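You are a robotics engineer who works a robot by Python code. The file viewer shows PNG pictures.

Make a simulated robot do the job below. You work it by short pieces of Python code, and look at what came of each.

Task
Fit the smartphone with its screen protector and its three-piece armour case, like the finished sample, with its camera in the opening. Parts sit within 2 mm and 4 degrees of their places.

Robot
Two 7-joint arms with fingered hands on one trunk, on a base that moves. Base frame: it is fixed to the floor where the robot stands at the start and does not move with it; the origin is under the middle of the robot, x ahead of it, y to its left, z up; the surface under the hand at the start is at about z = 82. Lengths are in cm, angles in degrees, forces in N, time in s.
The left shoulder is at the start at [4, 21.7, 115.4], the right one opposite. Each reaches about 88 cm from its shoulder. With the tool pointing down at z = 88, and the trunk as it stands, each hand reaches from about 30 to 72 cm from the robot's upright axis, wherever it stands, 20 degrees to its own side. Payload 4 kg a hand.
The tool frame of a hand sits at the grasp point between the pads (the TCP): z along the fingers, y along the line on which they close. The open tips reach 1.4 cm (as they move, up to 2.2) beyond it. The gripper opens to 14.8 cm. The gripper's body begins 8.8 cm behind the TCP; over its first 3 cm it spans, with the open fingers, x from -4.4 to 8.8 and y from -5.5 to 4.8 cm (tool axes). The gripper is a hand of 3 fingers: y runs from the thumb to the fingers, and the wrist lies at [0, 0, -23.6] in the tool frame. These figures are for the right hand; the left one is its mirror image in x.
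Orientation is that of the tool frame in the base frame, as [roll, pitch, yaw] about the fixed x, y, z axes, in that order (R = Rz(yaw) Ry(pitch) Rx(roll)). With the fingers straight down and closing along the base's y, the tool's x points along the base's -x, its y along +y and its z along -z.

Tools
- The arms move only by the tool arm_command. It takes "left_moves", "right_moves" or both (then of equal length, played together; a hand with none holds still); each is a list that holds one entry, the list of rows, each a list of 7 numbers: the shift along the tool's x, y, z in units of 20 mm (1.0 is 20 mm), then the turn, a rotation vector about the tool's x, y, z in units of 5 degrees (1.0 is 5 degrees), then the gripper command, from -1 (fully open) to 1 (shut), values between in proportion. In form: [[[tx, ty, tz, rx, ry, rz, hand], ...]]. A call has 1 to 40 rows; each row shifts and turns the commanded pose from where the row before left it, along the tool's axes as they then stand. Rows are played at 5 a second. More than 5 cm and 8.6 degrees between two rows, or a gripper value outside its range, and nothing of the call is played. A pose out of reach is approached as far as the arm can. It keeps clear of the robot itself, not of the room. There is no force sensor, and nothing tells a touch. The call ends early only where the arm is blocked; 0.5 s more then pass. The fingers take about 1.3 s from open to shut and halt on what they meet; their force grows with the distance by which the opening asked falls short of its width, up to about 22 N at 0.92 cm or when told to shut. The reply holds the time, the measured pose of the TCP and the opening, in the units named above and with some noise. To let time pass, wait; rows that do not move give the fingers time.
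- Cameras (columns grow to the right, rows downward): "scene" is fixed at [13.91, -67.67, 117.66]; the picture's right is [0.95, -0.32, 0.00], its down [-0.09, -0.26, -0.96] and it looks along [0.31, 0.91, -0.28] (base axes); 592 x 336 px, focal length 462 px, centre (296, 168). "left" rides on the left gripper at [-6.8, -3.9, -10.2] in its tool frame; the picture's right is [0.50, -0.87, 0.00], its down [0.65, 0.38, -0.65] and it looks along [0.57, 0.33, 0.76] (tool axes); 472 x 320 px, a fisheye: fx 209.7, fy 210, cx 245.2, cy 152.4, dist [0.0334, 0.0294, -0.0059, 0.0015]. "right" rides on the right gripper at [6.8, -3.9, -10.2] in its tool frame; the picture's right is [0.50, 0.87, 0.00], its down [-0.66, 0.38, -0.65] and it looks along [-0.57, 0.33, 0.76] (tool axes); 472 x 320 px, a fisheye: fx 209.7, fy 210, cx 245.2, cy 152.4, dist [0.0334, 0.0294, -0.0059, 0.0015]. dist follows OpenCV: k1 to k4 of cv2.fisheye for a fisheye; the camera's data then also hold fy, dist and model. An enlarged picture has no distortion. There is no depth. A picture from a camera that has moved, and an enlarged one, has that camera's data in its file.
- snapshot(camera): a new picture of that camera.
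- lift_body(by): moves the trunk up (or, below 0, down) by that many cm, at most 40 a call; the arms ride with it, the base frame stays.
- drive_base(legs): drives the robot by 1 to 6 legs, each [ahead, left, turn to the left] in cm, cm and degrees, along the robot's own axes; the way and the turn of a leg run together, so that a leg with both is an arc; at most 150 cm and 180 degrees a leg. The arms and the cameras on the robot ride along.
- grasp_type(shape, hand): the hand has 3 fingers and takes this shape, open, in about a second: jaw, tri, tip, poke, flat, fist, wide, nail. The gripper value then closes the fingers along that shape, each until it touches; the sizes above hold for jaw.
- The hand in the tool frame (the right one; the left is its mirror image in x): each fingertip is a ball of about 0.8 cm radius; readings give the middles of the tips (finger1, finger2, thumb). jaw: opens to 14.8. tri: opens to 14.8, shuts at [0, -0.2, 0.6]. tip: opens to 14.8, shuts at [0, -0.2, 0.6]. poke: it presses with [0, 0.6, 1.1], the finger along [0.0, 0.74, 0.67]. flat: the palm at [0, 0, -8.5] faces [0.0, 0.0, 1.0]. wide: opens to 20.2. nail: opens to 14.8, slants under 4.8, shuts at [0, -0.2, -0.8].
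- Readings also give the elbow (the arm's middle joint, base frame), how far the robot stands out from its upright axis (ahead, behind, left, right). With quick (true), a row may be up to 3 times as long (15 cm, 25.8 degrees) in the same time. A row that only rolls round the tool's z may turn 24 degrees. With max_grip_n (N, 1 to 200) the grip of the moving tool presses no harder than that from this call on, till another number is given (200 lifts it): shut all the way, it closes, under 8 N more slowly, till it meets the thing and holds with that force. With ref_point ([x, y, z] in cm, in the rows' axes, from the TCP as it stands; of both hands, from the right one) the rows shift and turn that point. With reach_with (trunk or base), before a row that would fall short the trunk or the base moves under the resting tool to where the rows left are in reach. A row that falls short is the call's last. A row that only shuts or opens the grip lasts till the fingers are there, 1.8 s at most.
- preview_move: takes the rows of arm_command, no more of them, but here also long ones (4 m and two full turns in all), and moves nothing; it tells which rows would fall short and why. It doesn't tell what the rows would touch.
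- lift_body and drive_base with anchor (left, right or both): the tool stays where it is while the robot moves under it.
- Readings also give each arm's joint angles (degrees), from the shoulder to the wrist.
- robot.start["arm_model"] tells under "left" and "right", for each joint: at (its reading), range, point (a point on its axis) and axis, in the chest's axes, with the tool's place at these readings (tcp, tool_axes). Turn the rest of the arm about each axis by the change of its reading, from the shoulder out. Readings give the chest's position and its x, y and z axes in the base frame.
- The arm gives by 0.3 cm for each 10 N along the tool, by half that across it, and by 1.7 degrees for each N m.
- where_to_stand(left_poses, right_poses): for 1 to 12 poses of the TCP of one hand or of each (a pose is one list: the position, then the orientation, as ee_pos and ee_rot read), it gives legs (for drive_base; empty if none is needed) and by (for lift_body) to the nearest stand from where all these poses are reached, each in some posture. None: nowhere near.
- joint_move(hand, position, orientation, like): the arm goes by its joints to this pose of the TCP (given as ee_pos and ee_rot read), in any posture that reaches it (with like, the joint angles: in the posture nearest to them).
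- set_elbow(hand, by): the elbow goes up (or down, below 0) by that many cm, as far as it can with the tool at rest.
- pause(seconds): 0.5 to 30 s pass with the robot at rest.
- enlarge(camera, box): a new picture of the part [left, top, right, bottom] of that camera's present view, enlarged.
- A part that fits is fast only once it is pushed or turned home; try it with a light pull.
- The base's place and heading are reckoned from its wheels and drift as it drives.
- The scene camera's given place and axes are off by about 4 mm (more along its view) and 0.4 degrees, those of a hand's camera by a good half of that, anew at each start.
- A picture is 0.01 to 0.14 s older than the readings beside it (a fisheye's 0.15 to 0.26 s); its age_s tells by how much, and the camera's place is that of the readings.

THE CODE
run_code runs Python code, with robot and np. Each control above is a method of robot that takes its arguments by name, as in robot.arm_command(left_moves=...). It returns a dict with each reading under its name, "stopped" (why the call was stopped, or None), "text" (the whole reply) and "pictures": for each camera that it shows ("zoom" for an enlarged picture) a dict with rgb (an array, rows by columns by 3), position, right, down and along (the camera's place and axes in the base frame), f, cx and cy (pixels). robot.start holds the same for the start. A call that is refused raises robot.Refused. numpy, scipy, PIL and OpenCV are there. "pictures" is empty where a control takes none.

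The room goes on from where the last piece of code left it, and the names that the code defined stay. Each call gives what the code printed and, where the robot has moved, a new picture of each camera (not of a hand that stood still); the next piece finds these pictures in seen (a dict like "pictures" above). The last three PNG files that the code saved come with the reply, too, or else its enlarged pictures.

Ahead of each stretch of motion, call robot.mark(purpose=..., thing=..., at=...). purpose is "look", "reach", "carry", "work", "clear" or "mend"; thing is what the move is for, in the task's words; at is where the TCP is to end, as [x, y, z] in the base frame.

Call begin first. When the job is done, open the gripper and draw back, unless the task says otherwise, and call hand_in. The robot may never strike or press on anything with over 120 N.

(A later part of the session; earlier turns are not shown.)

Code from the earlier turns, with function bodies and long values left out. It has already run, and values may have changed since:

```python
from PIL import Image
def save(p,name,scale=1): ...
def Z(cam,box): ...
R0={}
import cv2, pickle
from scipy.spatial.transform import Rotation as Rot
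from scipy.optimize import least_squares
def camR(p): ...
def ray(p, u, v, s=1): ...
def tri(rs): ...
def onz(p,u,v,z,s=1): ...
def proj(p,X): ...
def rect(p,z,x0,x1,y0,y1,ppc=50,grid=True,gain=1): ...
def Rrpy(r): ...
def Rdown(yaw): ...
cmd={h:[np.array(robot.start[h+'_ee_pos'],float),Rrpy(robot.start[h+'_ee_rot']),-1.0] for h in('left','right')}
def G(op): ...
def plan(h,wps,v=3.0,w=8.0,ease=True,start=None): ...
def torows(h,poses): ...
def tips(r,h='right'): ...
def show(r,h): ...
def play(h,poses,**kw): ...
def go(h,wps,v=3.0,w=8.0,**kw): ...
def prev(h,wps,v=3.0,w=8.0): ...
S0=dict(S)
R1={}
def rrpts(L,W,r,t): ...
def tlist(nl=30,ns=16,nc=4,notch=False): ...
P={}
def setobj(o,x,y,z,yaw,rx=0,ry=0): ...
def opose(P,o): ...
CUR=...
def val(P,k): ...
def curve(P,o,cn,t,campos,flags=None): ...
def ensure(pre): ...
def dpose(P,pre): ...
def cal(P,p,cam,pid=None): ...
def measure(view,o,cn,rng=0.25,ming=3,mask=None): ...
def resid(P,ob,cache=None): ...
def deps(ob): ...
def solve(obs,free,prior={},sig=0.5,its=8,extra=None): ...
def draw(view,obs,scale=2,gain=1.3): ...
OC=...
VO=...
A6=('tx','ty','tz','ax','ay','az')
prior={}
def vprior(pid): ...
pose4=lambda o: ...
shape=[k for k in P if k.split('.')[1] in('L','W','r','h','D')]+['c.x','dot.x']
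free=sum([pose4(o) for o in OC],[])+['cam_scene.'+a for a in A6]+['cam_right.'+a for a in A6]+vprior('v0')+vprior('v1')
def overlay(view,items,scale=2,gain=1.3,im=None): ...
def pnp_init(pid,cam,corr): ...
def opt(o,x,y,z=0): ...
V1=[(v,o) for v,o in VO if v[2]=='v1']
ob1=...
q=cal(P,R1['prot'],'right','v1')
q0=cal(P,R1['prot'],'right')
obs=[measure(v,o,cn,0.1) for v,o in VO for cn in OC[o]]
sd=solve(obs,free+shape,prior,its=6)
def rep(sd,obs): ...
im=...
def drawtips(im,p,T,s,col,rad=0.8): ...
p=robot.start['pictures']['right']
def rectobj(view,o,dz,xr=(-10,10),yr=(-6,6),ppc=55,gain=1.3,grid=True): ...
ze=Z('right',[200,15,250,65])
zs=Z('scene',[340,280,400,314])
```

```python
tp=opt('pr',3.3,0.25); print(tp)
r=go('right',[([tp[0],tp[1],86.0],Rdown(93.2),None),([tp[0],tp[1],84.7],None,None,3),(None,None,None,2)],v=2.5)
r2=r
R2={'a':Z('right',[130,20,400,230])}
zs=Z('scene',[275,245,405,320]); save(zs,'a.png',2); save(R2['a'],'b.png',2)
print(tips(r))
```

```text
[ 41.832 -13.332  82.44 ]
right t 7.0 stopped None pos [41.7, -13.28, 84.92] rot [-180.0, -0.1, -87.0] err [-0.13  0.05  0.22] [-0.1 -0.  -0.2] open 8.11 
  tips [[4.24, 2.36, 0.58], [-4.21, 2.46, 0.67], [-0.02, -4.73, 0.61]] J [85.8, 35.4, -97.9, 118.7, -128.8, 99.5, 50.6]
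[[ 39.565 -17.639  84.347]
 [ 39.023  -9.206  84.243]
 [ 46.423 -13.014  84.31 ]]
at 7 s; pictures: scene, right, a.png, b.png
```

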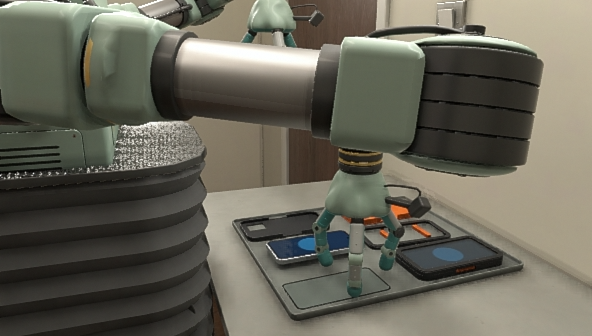

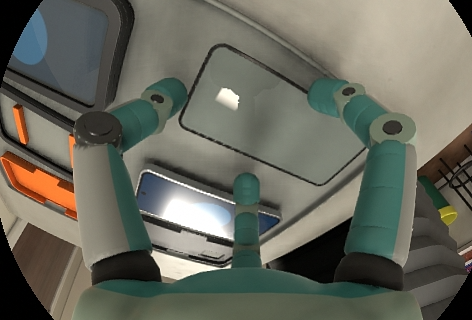

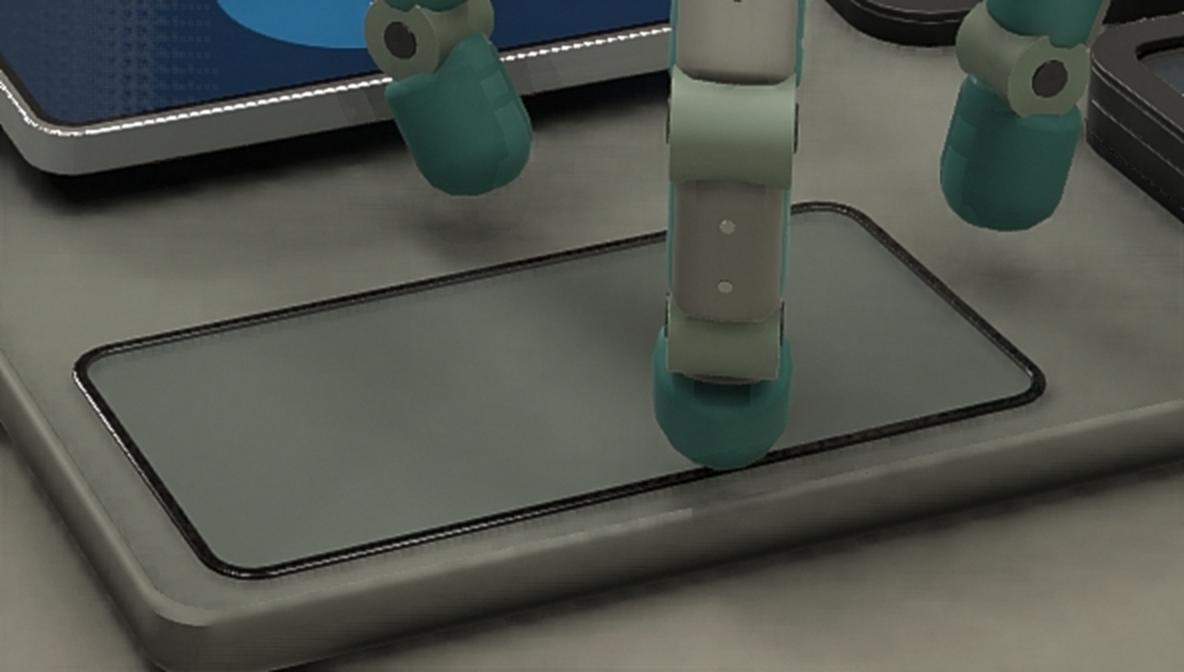

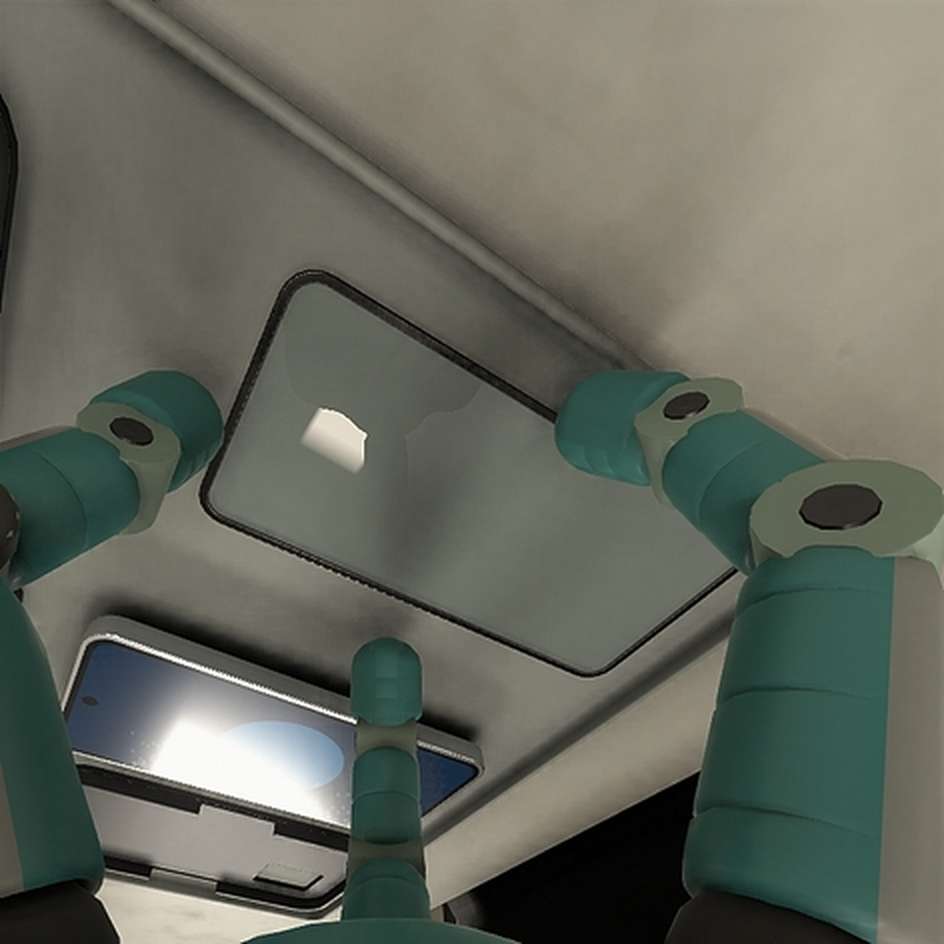

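```python
free+=vprior('v2')
VO+=[((R2['a'],'right','v2'),'pr'),((R2['a'],'right','v2'),'ph')]
for rng in(0.3,0.15,0.1):
    obs=[measure(v,o,cn,rng if v[2]=='v2' else 0.1) for v,o in VO for cn in OC[o]]
    sd=solve(obs,free+shape,prior,its=6)
rep(sd,obs[-5:])
T=tips(r2)
im=overlay((R2['a'],'right','v2'),[('pr','pr.out'),('ph','ph.scr')]); drawtips(im,cal(P,R2['a'],'right','v2'),T,2,(255,0,0)); Image.fromarray(im).save('a.png')
im=overlay((zs,'scene',None),[('pr','pr.out'),('ph','ph.scr')]); drawtips(im,cal(P,zs,'scene'),T,2,(255,0,0)); Image.fromarray(im).save('b.png')
def toobj(o,X):
    p,R=opose(P,o); return R.inv().apply(X-p)
print(toobj('pr',T))
```

```text
ph.x 39.307 0.043 | ph.y -2.279 0.038 | ph.z 83.919 0.204 | ph.yaw 2.414 0.18 | pr.x 38.551 0.032 | pr.y -13.728 0.035 | pr.z 82.417 0.204 | pr.yaw 3.235 0.178 | li.x 57.975 0.083 | li.y 9.258 0.081 | li.z 83.526 0.204 | li.yaw 2.413 0.182 | sh.x 37.729 0.071 | sh.y 8.884 0.075 | sh.z 83.239 0.204 | sh.yaw 2.374 0.18 | fr.x 56.979 0.058 | fr.y -1.227 0.071 | fr.z 83.101 0.204 | fr.yaw -1.923 0.179 | sa.x 58.863 0.051 | sa.y -12.136 0.074 | sa.z 83.693 0.204 | sa.yaw 3.952 3.0 | cam_scene.tx 0.199 0.189 | cam_scene.ty 0.02 0.194 | cam_scene.tz -0.379 0.116 | cam_scene.ax -0.34 0.026 | cam_scene.ay 0.098 0.169 | cam_scene.az -0.147 0.052 | cam_right.tx -0.036 0.047 | cam_right.ty 0.217 0.133 | cam_right.tz 0.219 0.152 | cam_right.ax -0.125 0.042 | cam_right.ay -0.257 0.118 | cam_right.az -0.18 0.134 | v0.tx -0.002 0.03 | v0.ty 0.004 0.029 | v0.tz -0.001 0.029 | v0.ax 0.001 0.042 | v0.ay 0.051 0.042 | v0.az -0.025 0.036 | v1.tx -0.043 0.023 | v1.ty 0.013 0.023 | v1.tz 0.02 0.021 | v1.ax -0.025 0.039 | v1.ay -0.083 0.038 | v1.az 0.051 0.034 | v2.tx 0.045 0.023 | v2.ty -0.013 0.025 | v2.tz -0.015 0.025 | v2.ax 0.018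 0.046 | v2.ay 0.019 0.042 | v2.az -0.036 0.037 | c.D 4.742 0.008 | scr.L 13.953 0.023 | scr.W 6.359 0.013 | scr.r 0.64 0.026 | dot.D 0.462 0.008 | pr.L 14.714 0.025 | pr.W 7.077 0.013 | pr.r 0.909 0.021 | pr.h 0.021 0.008 | pri.L 14.176 0.024 | pri.W 6.536 0.012 | pri.r 0.629 0.022 | li.L 15.391 0.029 | li.W 7.752 0.018 | li.r 1.206 0.028 | li.h 1.139 0.007 | lii.L 14.867 0.032 | lii.W 7.239 0.023 | lii.r 0.924 0.045 | sh.L 15.92 0.032 | sh.W 8.378 0.112 | sh.r 1.468 0.025 | sh.h 0.877 0.005 | shi.L 15.533 0.03 | shi.W 7.809 0.113 | shi.r 1.252 0.036 | fr.L 15.967 0.028 | fr.W 8.324 0.016 | fr.r 1.485 0.025 | fr.h 0.703 0.007 | fri.L 14.404 0.028 | fri.W 6.773 0.016 | fri.r 0.698 0.041 | c.x -0.2 0.005 | dot.x 6.529 0.012 | 
('right', 'v2') pr pr.out 84 0.14 ; ('right', 'v2') pr pr.in 87 0.22 ; ('right', 'v2') ph ph.circ 23 0.1 ; ('right', 'v2') ph ph.scr 72 0.13 ; ('right', 'v2') ph ph.dot 14 0.08 ; [[ 0.792 -3.961  1.93 ]
 [ 0.726  4.489  1.825]
 [ 7.899  0.27   1.893]]
at 7 s; pictures: a.png, b.png
```

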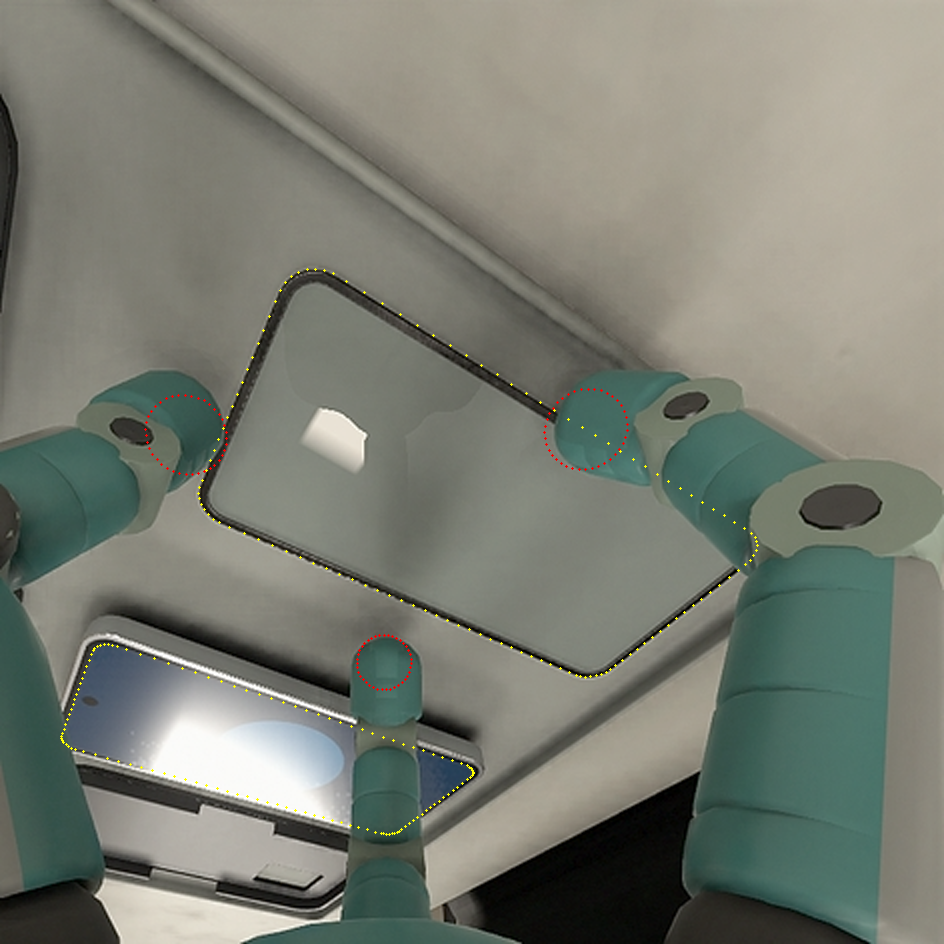

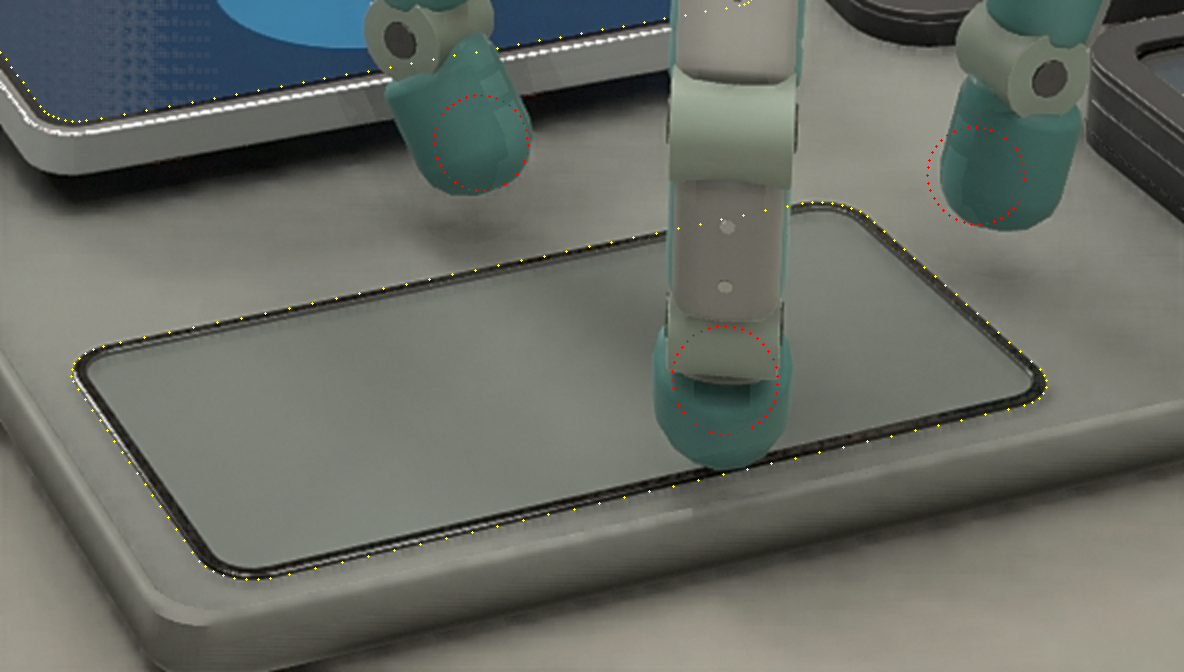

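```python
def nudge(h,d,n=2,g=None,hold=1,**kw):
    return go(h,[(cmd[h][0]+np.array(d,float),None,g,n)]+([(None,None,None,hold)] if hold else []),**kw)
r=nudge('right',[0,0.15,-0.85],3)
for i in range(4):
    r=nudge('right',[0,0,-0.2],1)
    if r['right_ee_pos'][2]-cmd['right'][0][2]>0.34: break
zs=Z('scene',[305,245,405,305]); save(zs,'a.png',2); za=Z('right',[130,20,400,230]); save(za,'b.png',2)
print(toobj('pr',tips(r)))
```

```text
right t 8.1 stopped None pos [41.64, -13.19, 84.07] rot [-180.0, -0.1, -87.0] err [-0.19 -0.01  0.22] [-0.1 -0.  -0.2] open 8.11 
  tips [[4.24, 2.36, 0.58], [-4.21, 2.46, 0.67], [-0.02, -4.73, 0.61]] J [84.8, 35.0, -98.3, 118.4, -129.7, 98.8, 51.1]
right t 8.5 stopped None pos [41.71, -13.17, 84.0] rot [-180.0, -0.1, -87.0] err [-0.12  0.01  0.35] [-0.1 -0.  -0.2] open 8.11 
  tips [[4.24, 2.36, 0.58], [-4.21, 2.46, 0.67], [-0.02, -4.73, 0.61]] J [84.6, 35.0, -98.4, 118.4, -129.9, 98.7, 51.2]
[[ 0.808 -3.852  1.01 ]
 [ 0.743  4.598  0.905]
 [ 7.915  0.379  0.973]]
at 9 s; pictures: scene, right, a.png, b.png
```

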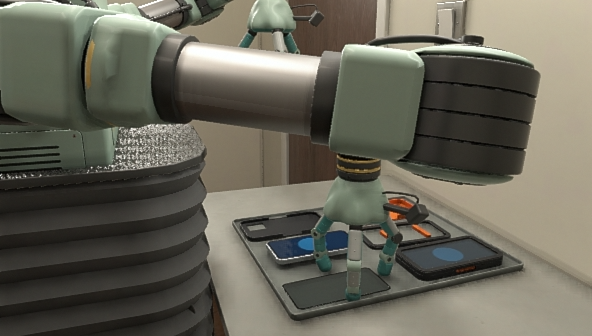

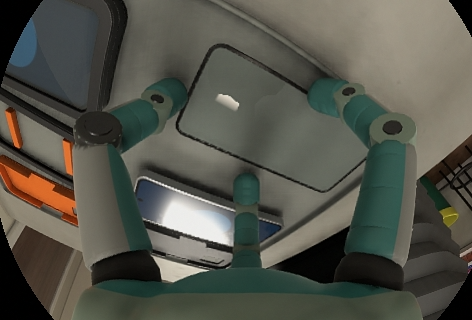

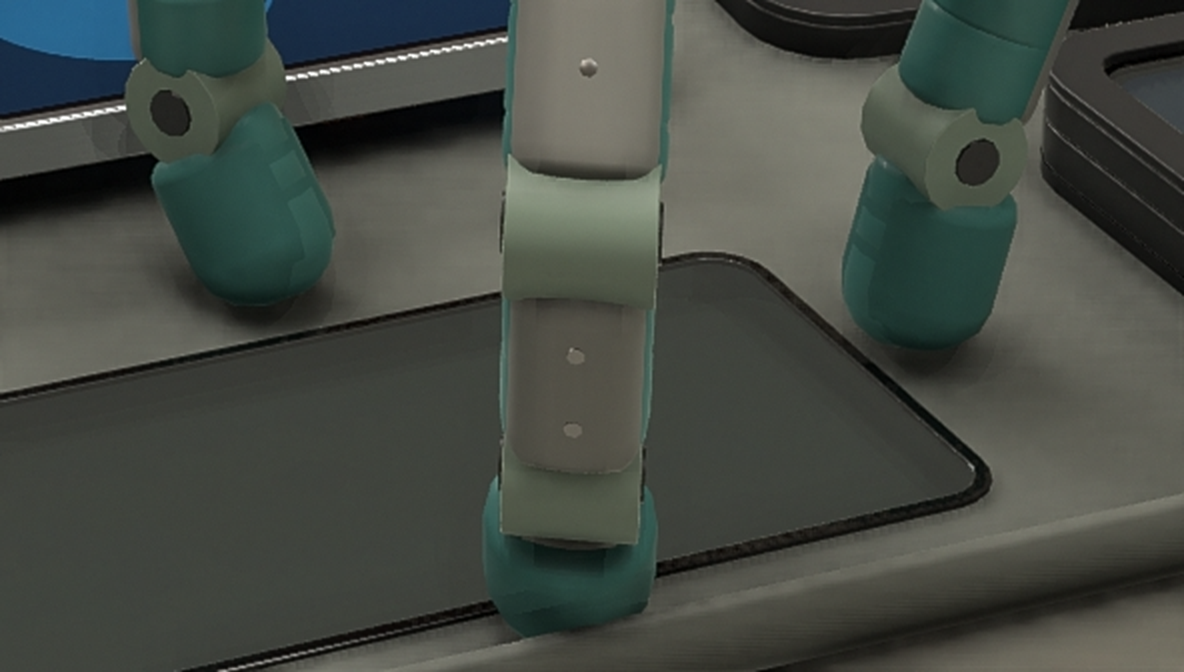

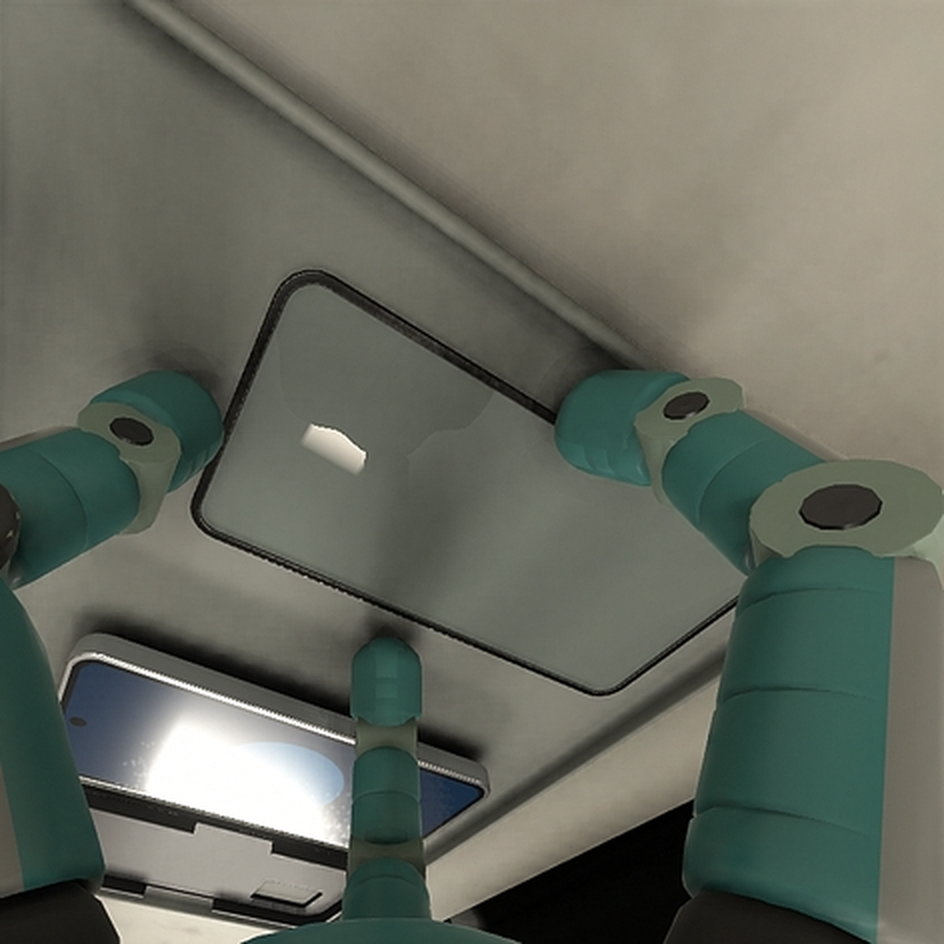

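```python
for i in range(2):
    r=nudge('right',[0,0,-0.2],1,hold=2)
print(toobj('pr',tips(r)))
```

```text
right t 9.6 stopped None pos [41.75, -13.19, 83.95] rot [179.7, -0.1, -87.1] err [-0.08 -0.01  0.5 ] [-0.1  0.3 -0.3] open 8.11 
  tips [[4.26, 2.5, 0.56], [-4.22, 2.46, 0.61], [-0.02, -4.73, 0.61]] J [84.5, 35.0, -98.3, 117.9, -129.6, 98.6, 50.8]
right t 10.3 stopped None pos [41.73, -13.14, 83.98] rot [179.6, 0.0, -87.2] err [-0.1   0.04  0.73] [-0.   0.4 -0.4] open 8.1 
  tips [[4.19, 2.39, 0.68], [-4.19, 2.35, 0.56], [-0.02, -4.73, 0.61]] J [84.5, 35.0, -98.2, 117.8, -129.4, 98.6, 50.6]
[[ 0.78  -3.764  0.899]
 [ 0.885  4.616  1.019]
 [ 7.933  0.392  0.92 ]]
at 10 s; pictures: scene
```

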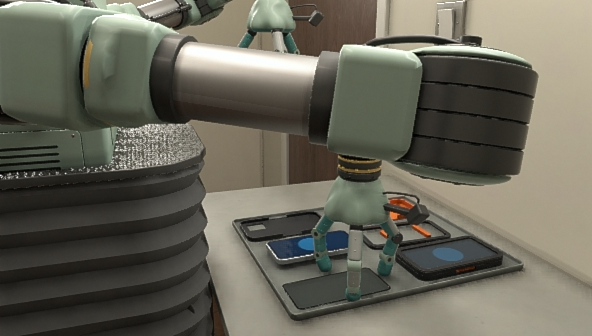

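```python
robot.mark(purpose='reach',thing='screen protector',at=[41.7,-13.2,84.0])
r=go('right',[(cmd['right'][0]+[0,0,0.2],None,G(7.3),2),(None,None,None,3)],max_grip_n=8)
def look(sbox=[275,245,405,320],rbox=[130,20,400,230]):
    global zs,za
    zs=Z('scene',sbox); save(zs,'a.png',2); za=Z('right',rbox); save(za,'b.png',2)
look()
print(toobj('pr',tips(r)))
```

```text
right t 11.7 stopped None pos [41.72, -13.08, 83.98] rot [-180.0, 0.0, -87.1] err [-0.11  0.1   0.53] [ 0.  -0.  -0.3] open 7.27 
  tips [[3.83, 2.12, 0.64], [-3.76, 2.2, 0.57], [-0.08, -4.53, 0.58]] J [84.5, 35.0, -98.3, 118.0, -129.8, 98.6, 50.9]
[[ 1.058 -3.349  0.923]
 [ 1.022  4.241  0.993]
 [ 7.731  0.522  0.983]]
at 12 s; pictures: scene, right, a.png, b.png
```

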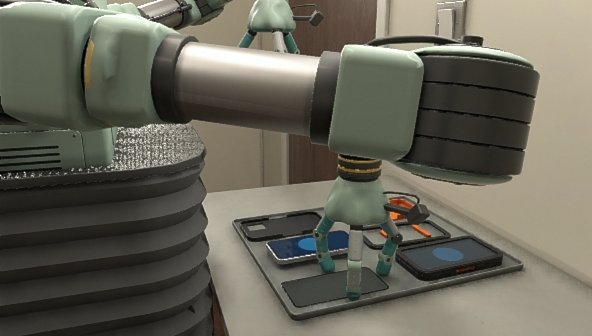

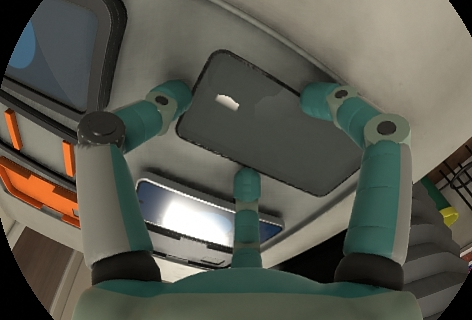

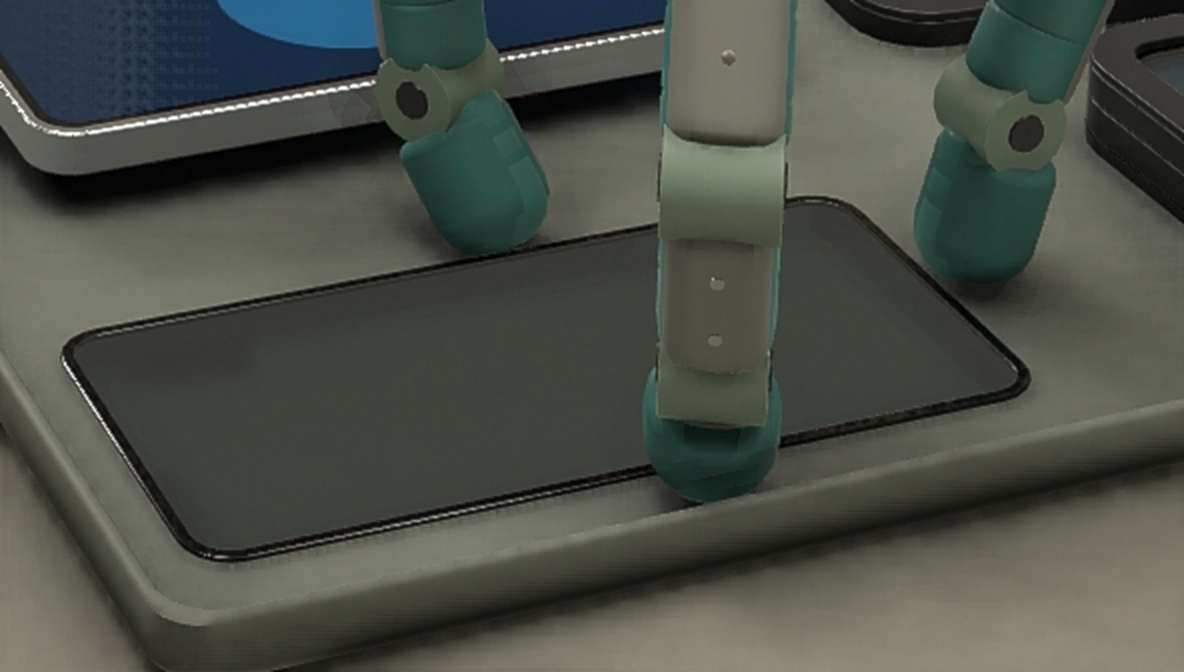

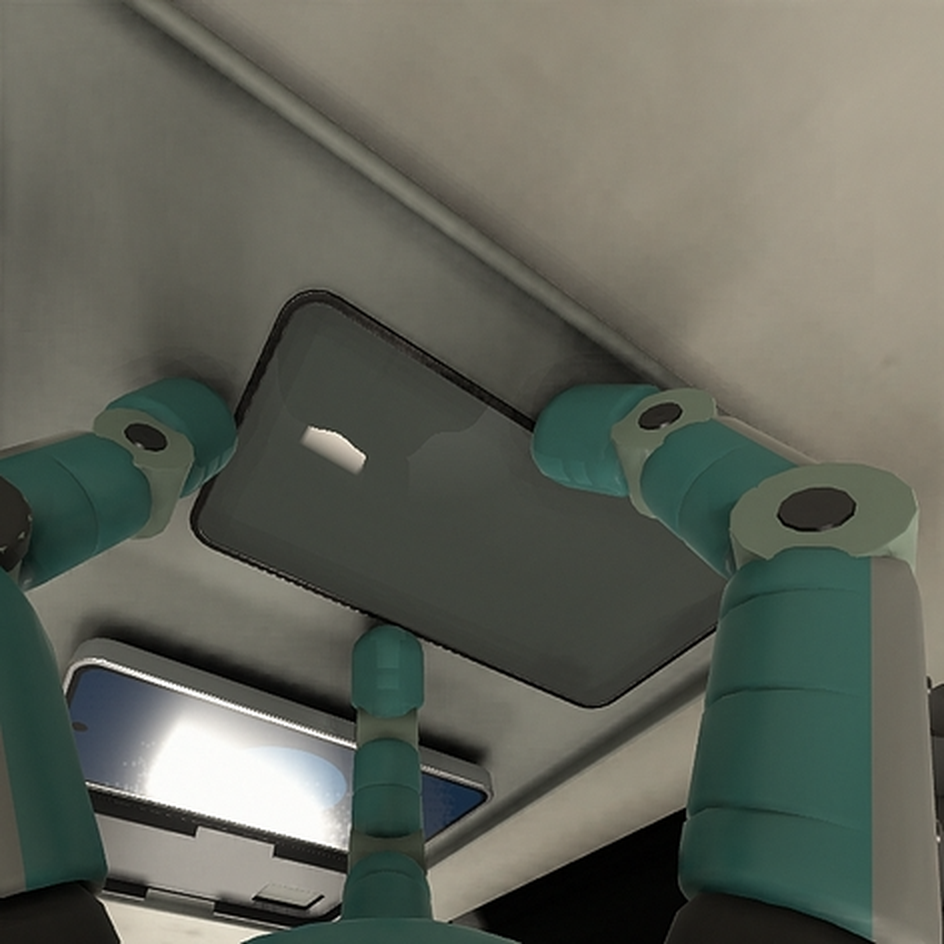

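```python
pose6=lambda o:[o+'.'+a for a in('x','y','z','yaw','rx','ry')]
nv=[3]
def newview():
    pid='v%d'%nv[0]; nv[0]+=1; vprior(pid); return pid
def track(o,views,curves=None,rngs=(0.5,0.25,0.1),fr=None,pri={},mask=None):
    for rng in rngs:
        ob=[measure(v,o,cn,rng,mask=mask) for v in views for cn in (curves or OC[o])]
        sd=solve(ob,fr or pose6(o),pri,its=6)
    print(o,{k.split('.',1)[1]:(round(float(P[k]),3),round(float(sd[k]),3)) for k in sd},[(len(b['t']),float(np.median(np.abs(resid(P,b))).round(2))) for b in ob if len(b['t'])])
    return ob
P0=dict(P)
P['pr.y']+=0.35;P['pr.x']-=0.15
ob=track('pr',[(zs,'scene',None),(za,'right',None)])
print(toobj('pr',tips(r)))
r=go('right',[(None,None,1.0,1),(None,None,None,4)],max_grip_n=5)
look()
ob=track('pr',[(zs,'scene',None),(za,'right',None)])
print(toobj('pr',tips(r)))
```

```text
pr {'x': (38.488, 0.006), 'y': (-13.285, 0.009), 'z': (82.43, 0.007), 'yaw': (2.088, 0.089), 'rx': (0.995, 0.067), 'ry': (0.242, 0.058)} [(70, 0.36), (83, 0.56), (74, 0.29), (54, 1.15)]
[[ 1.167 -3.756  0.98 ]
 [ 0.98   3.832  0.918]
 [ 7.761  0.249  0.999]]
right t 13.3 stopped None pos [41.67, -13.2, 83.66] rot [-180.0, -0.1, -87.0] err [-0.16 -0.02  0.21] [-0.1 -0.  -0.2] open 6.44 
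  tips [[3.78, 1.8, 0.26], [-3.77, 1.75, 0.17], [-0.05, -3.41, 0.12]] J [84.3, 34.9, -98.5, 118.2, -130.2, 98.5, 51.2]
pr {'x': (38.853, 0.006), 'y': (-13.243, 0.009), 'z': (82.454, 0.008), 'yaw': (2.36, 0.098), 'rx': (1.62, 0.092), 'ry': (-0.054, 0.065)} [(56, 0.27), (87, 0.92), (45, 0.49), (46, 0.55)]
[[ 1.06  -3.845  1.061]
 [ 1.026  3.704  0.924]
 [ 6.227  0.045  1.079]]
at 13 s; pictures: scene, right, a.png, b.png
```

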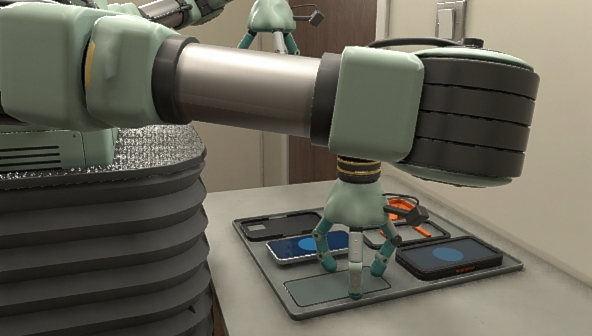

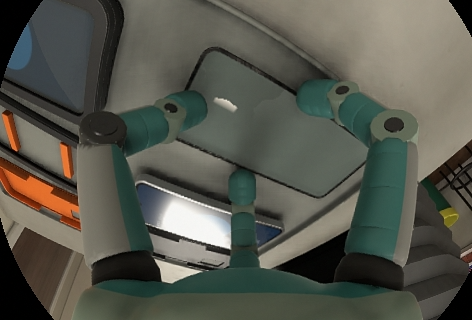

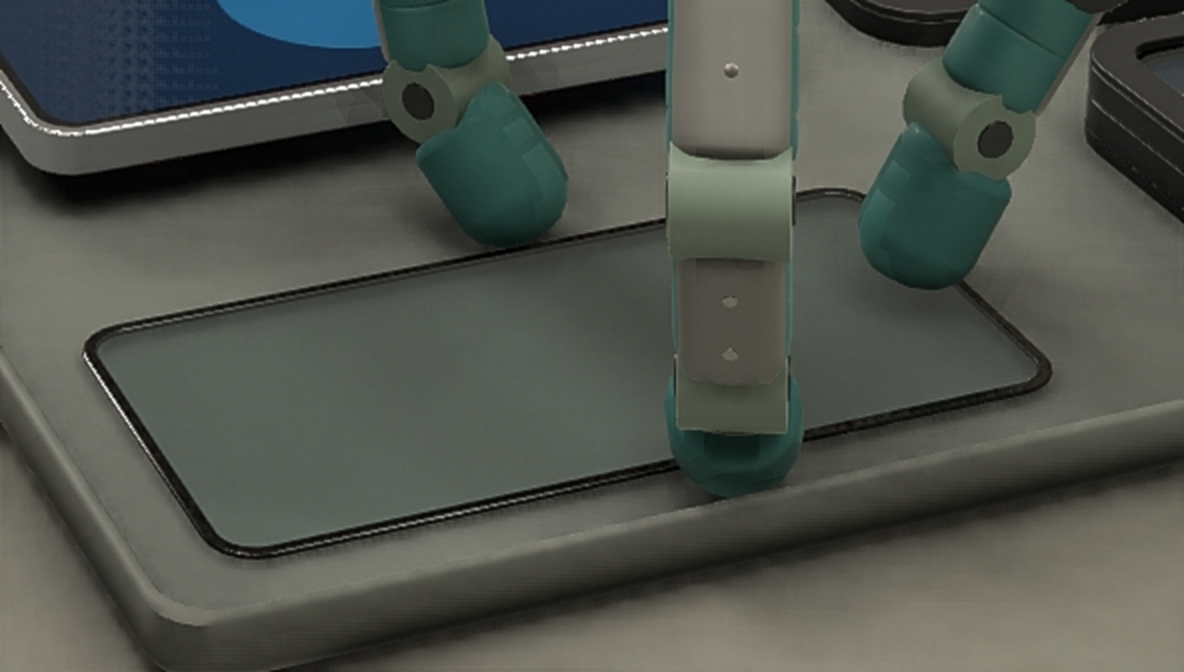

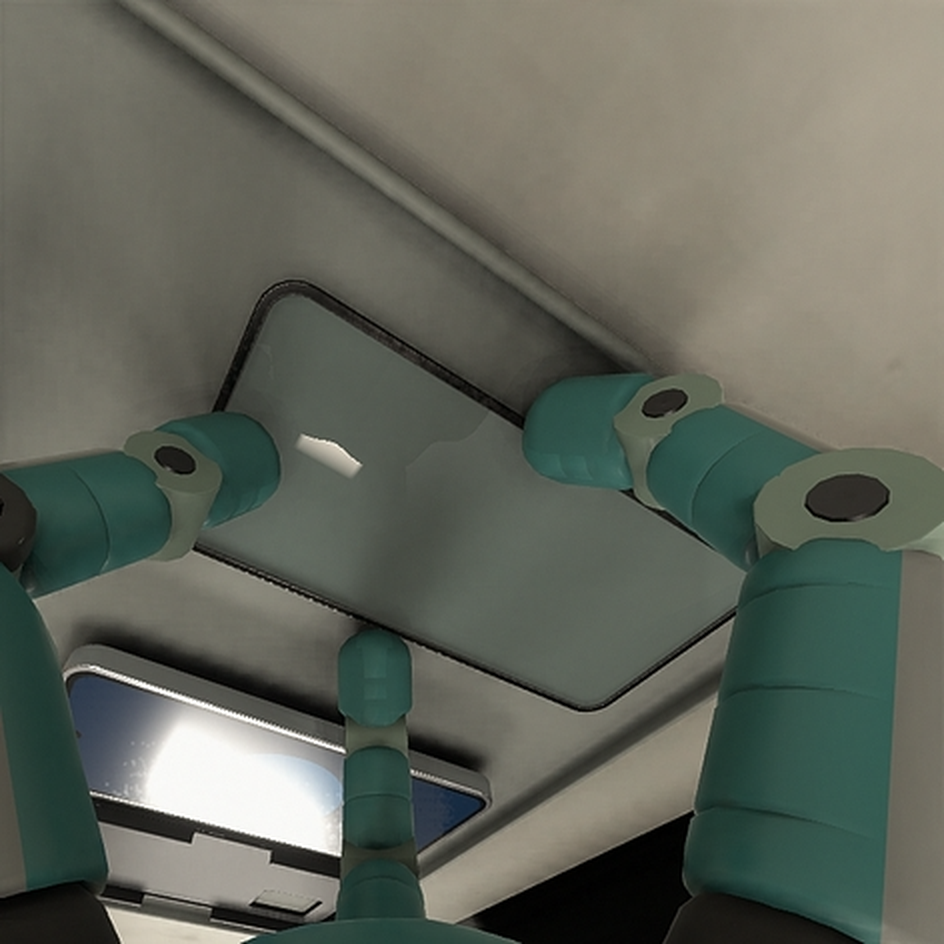

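```python
robot.mark(purpose='carry',thing='screen protector',at=[41.7,-13.2,84.7])
r=nudge('right',[0,0,1.0],4)
look()
print(toobj('pr',tips(r)))
```

```text
right t 14.5 stopped None pos [41.61, -13.16, 84.58] rot [-180.0, -0.1, -87.1] err [-0.22  0.02  0.13] [-0.1 -0.  -0.3] open 6.44 
  tips [[3.78, 1.8, 0.26], [-3.77, 1.75, 0.17], [-0.05, -3.41, 0.12]] J [85.4, 35.1, -98.0, 118.5, -129.2, 99.3, 50.8]
[[ 0.996 -3.774  1.979]
 [ 0.975  3.776  1.843]
 [ 6.17   0.107  1.998]]
at 15 s; pictures: scene, right, a.png, b.png
```

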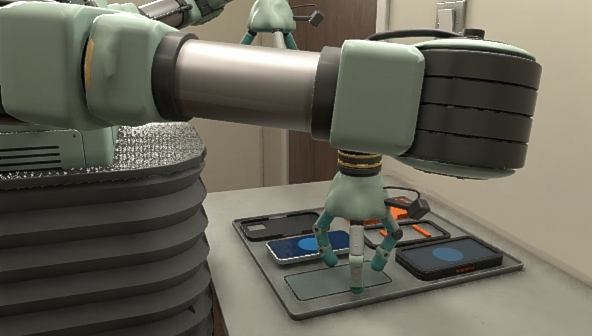

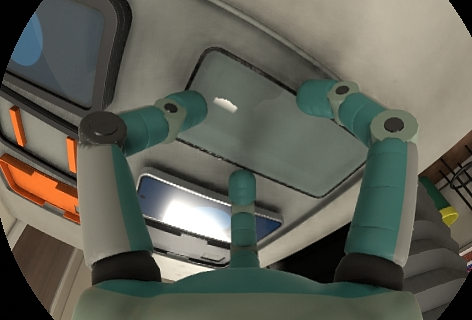

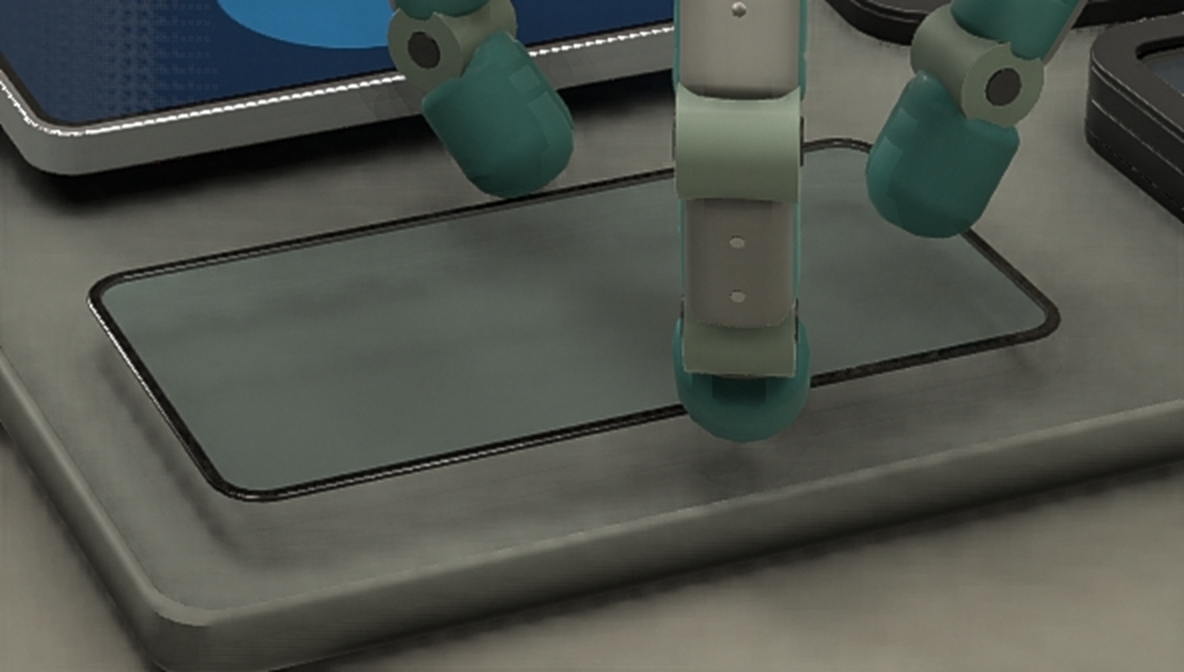

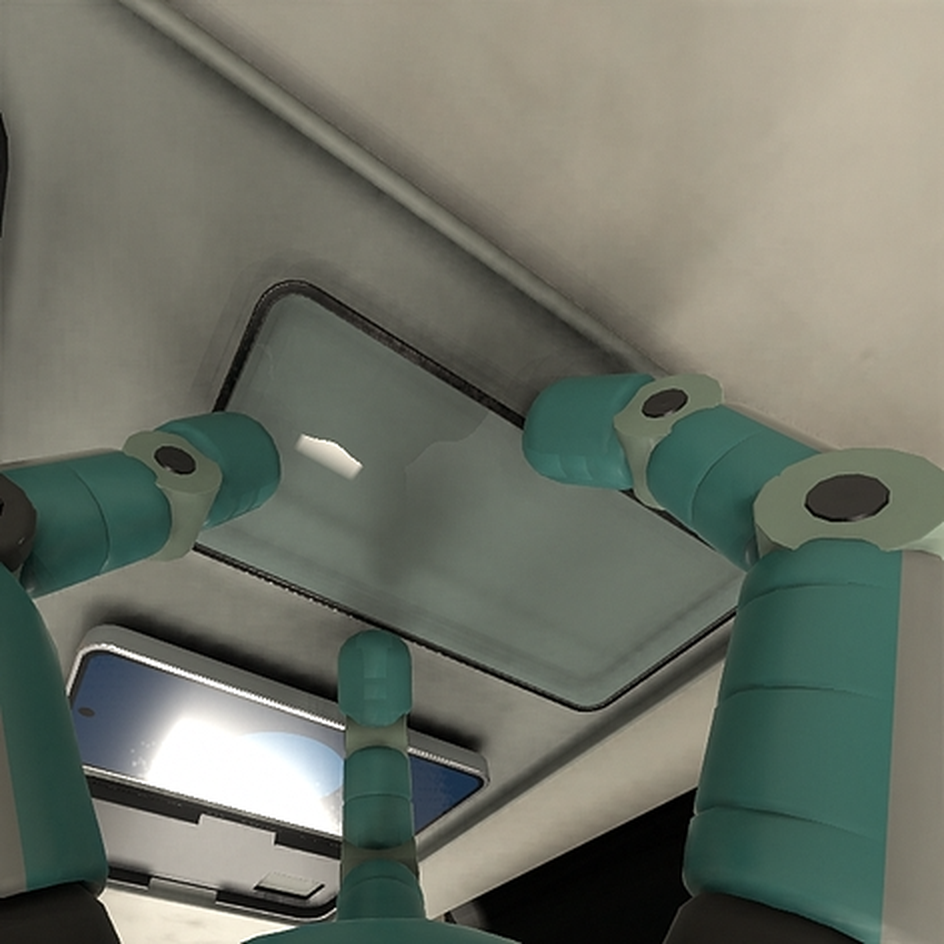

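```python
P['pr.z']+=0.92;P['pr.x']-=0.06
ob=track('pr',[(zs,'scene',None),(za,'right',None)],['pr.out'],rngs=(0.3,0.15,0.1))
def handpose(r,h='right'): return np.array(r[h+'_ee_pos'],float),Rrpy(r[h+'_ee_rot'])
def place_target(o,r,ptgt,Rtgt,h='right',level=True):
    """commanded pose that brings object o (as now measured) to ptgt,Rtgt"""
    p,R=opose(P,o); hp,hR=handpose(r,h); dR=Rtgt*R.inv()
    if not level: dR=Rot.from_euler('z',dR.as_euler('xyz')[2])
    hp2=ptgt+dR.apply(hp-p)
    return cmd[h][0]+(hp2-hp),dR*cmd[h][1],(hp2,dR*hR)
def carried(o,r0,r1,h='right'):
    p,R=opose(P,o); a,A=handpose(r0,h); b,B=handpose(r1,h); D=B*A.inv()
    p=b+D.apply(p-a); e=(D*R).as_euler('xyz',degrees=True); setobj(o,*p,e[2],e[0],e[1])
pp,RR=opose(P,'ph')
tp,tR,_=place_target('pr',r,pp+[0,0,0.9],RR)
print(tp,tR.as_euler('xyz',degrees=True))
robot.mark(purpose='carry',thing='screen protector',at=[float(tp[0]),float(tp[1]),float(tp[2]-0.8)])
c0=cmd['right'][0]; r0=r
r=go('right',[(c0+[0,0.3,1.2],None,None,2),(c0+[0,2,2.1],None,None,2),(tp+[0,-1.5,0.5],tR,None,5),(tp,None,None,3),(None,None,None,1)])
carried('pr',r0,r)
look([260,205,390,285])
```

```text
pr {'x': (38.931, 0.008), 'y': (-13.302, 0.011), 'z': (83.439, 0.009), 'yaw': (2.463, 0.116), 'rx': (0.413, 0.102), 'ry': (0.658, 0.074)} [(76, 0.94), (68, 0.29)]
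[42.195 -2.153 85.861] [-179.348   -0.421  -86.85 ]
right t 17.4 stopped None pos [41.92, -2.15, 86.02] rot [-179.7, -0.4, -87.0] err [-0.27  0.    0.16] [ 0.   0.4 -0.2] open 6.44 
  tips [[3.78, 1.8, 0.26], [-3.77, 1.75, 0.17], [-0.05, -3.41, 0.12]] J [86.2, 17.5, -95.6, 109.7, -128.5, 102.9, 57.6]
at 17 s; pictures: scene, right, a.png, b.png
```

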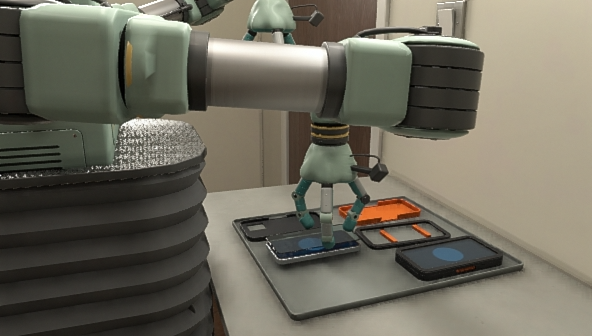

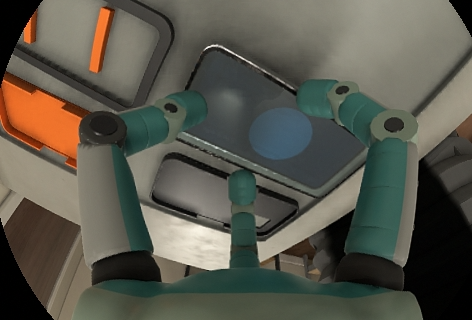

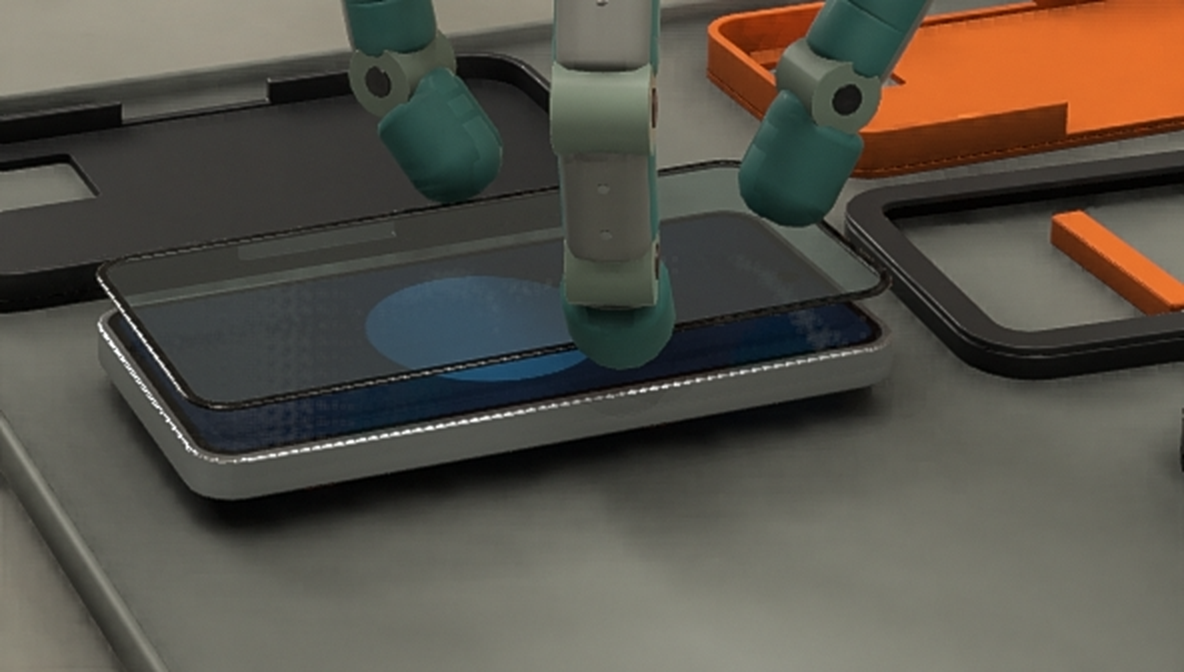

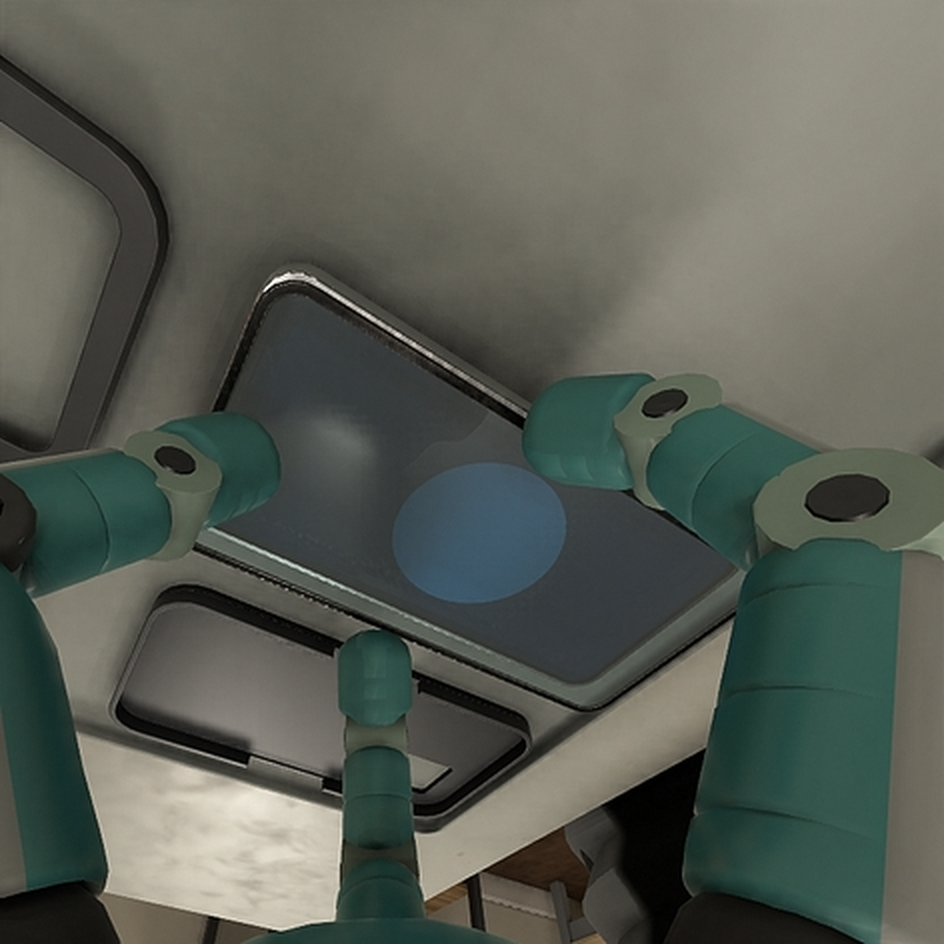

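```python
pid=newview()
def regview(views,items,rngs=(0.2,0.1)):
    pid=views[0][2]
    for rng in rngs:
        ob=[measure(v,o,cn,rng) for v in views for o,cn in items]
        solve(ob,[pid+'.'+a for a in A6],{pid+'.'+a:(0,0.1) for a in A6},its=6)
    print(pid,[round(P[pid+'.'+a],3) for a in A6],[(b['cn'],len(b['t']),float(np.median(np.abs(resid(P,b))).round(2))) for b in ob if len(b['t'])])
zb=Z('right',[50,0,200,120])
regview([(za,'right',pid),(zb,'right',pid)],[('ph','ph.circ'),('sh','sh.out'),('sh','sh.topi'),('fr','fr.out'),('fr','fr.in')])
print(opose(P,'pr')[0],P['pr.yaw'],P['pr.rx'],P['pr.ry'])
Image.fromarray(overlay((zs,'scene',None),[('pr','pr.out'),('ph','ph.circ')],gain=1.6)).save('a.png')
Image.fromarray(overlay((za,'right',pid),[('pr','pr.out'),('ph','ph.circ')],scale=2.5,gain=1.6)).save('b.png')
```

```text
v3 [np.float64(-0.039), np.float64(-0.218), np.float64(0.167), np.float64(-0.16), np.float64(0.143), np.float64(-0.221)] [('ph.circ', 28, 0.47), ('sh.out', 21, 0.27), ('sh.topi', 35, 0.22), ('fr.out', 10, 0.81), ('fr.in', 10, 0.23), ('fr.out', 19, 1.02), ('fr.in', 7, 0.96)]
[39.247 -2.303 84.865] 2.562151947025817 0.11514279158071157 0.3554323952959196
at 17 s; pictures: a.png, b.png
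```

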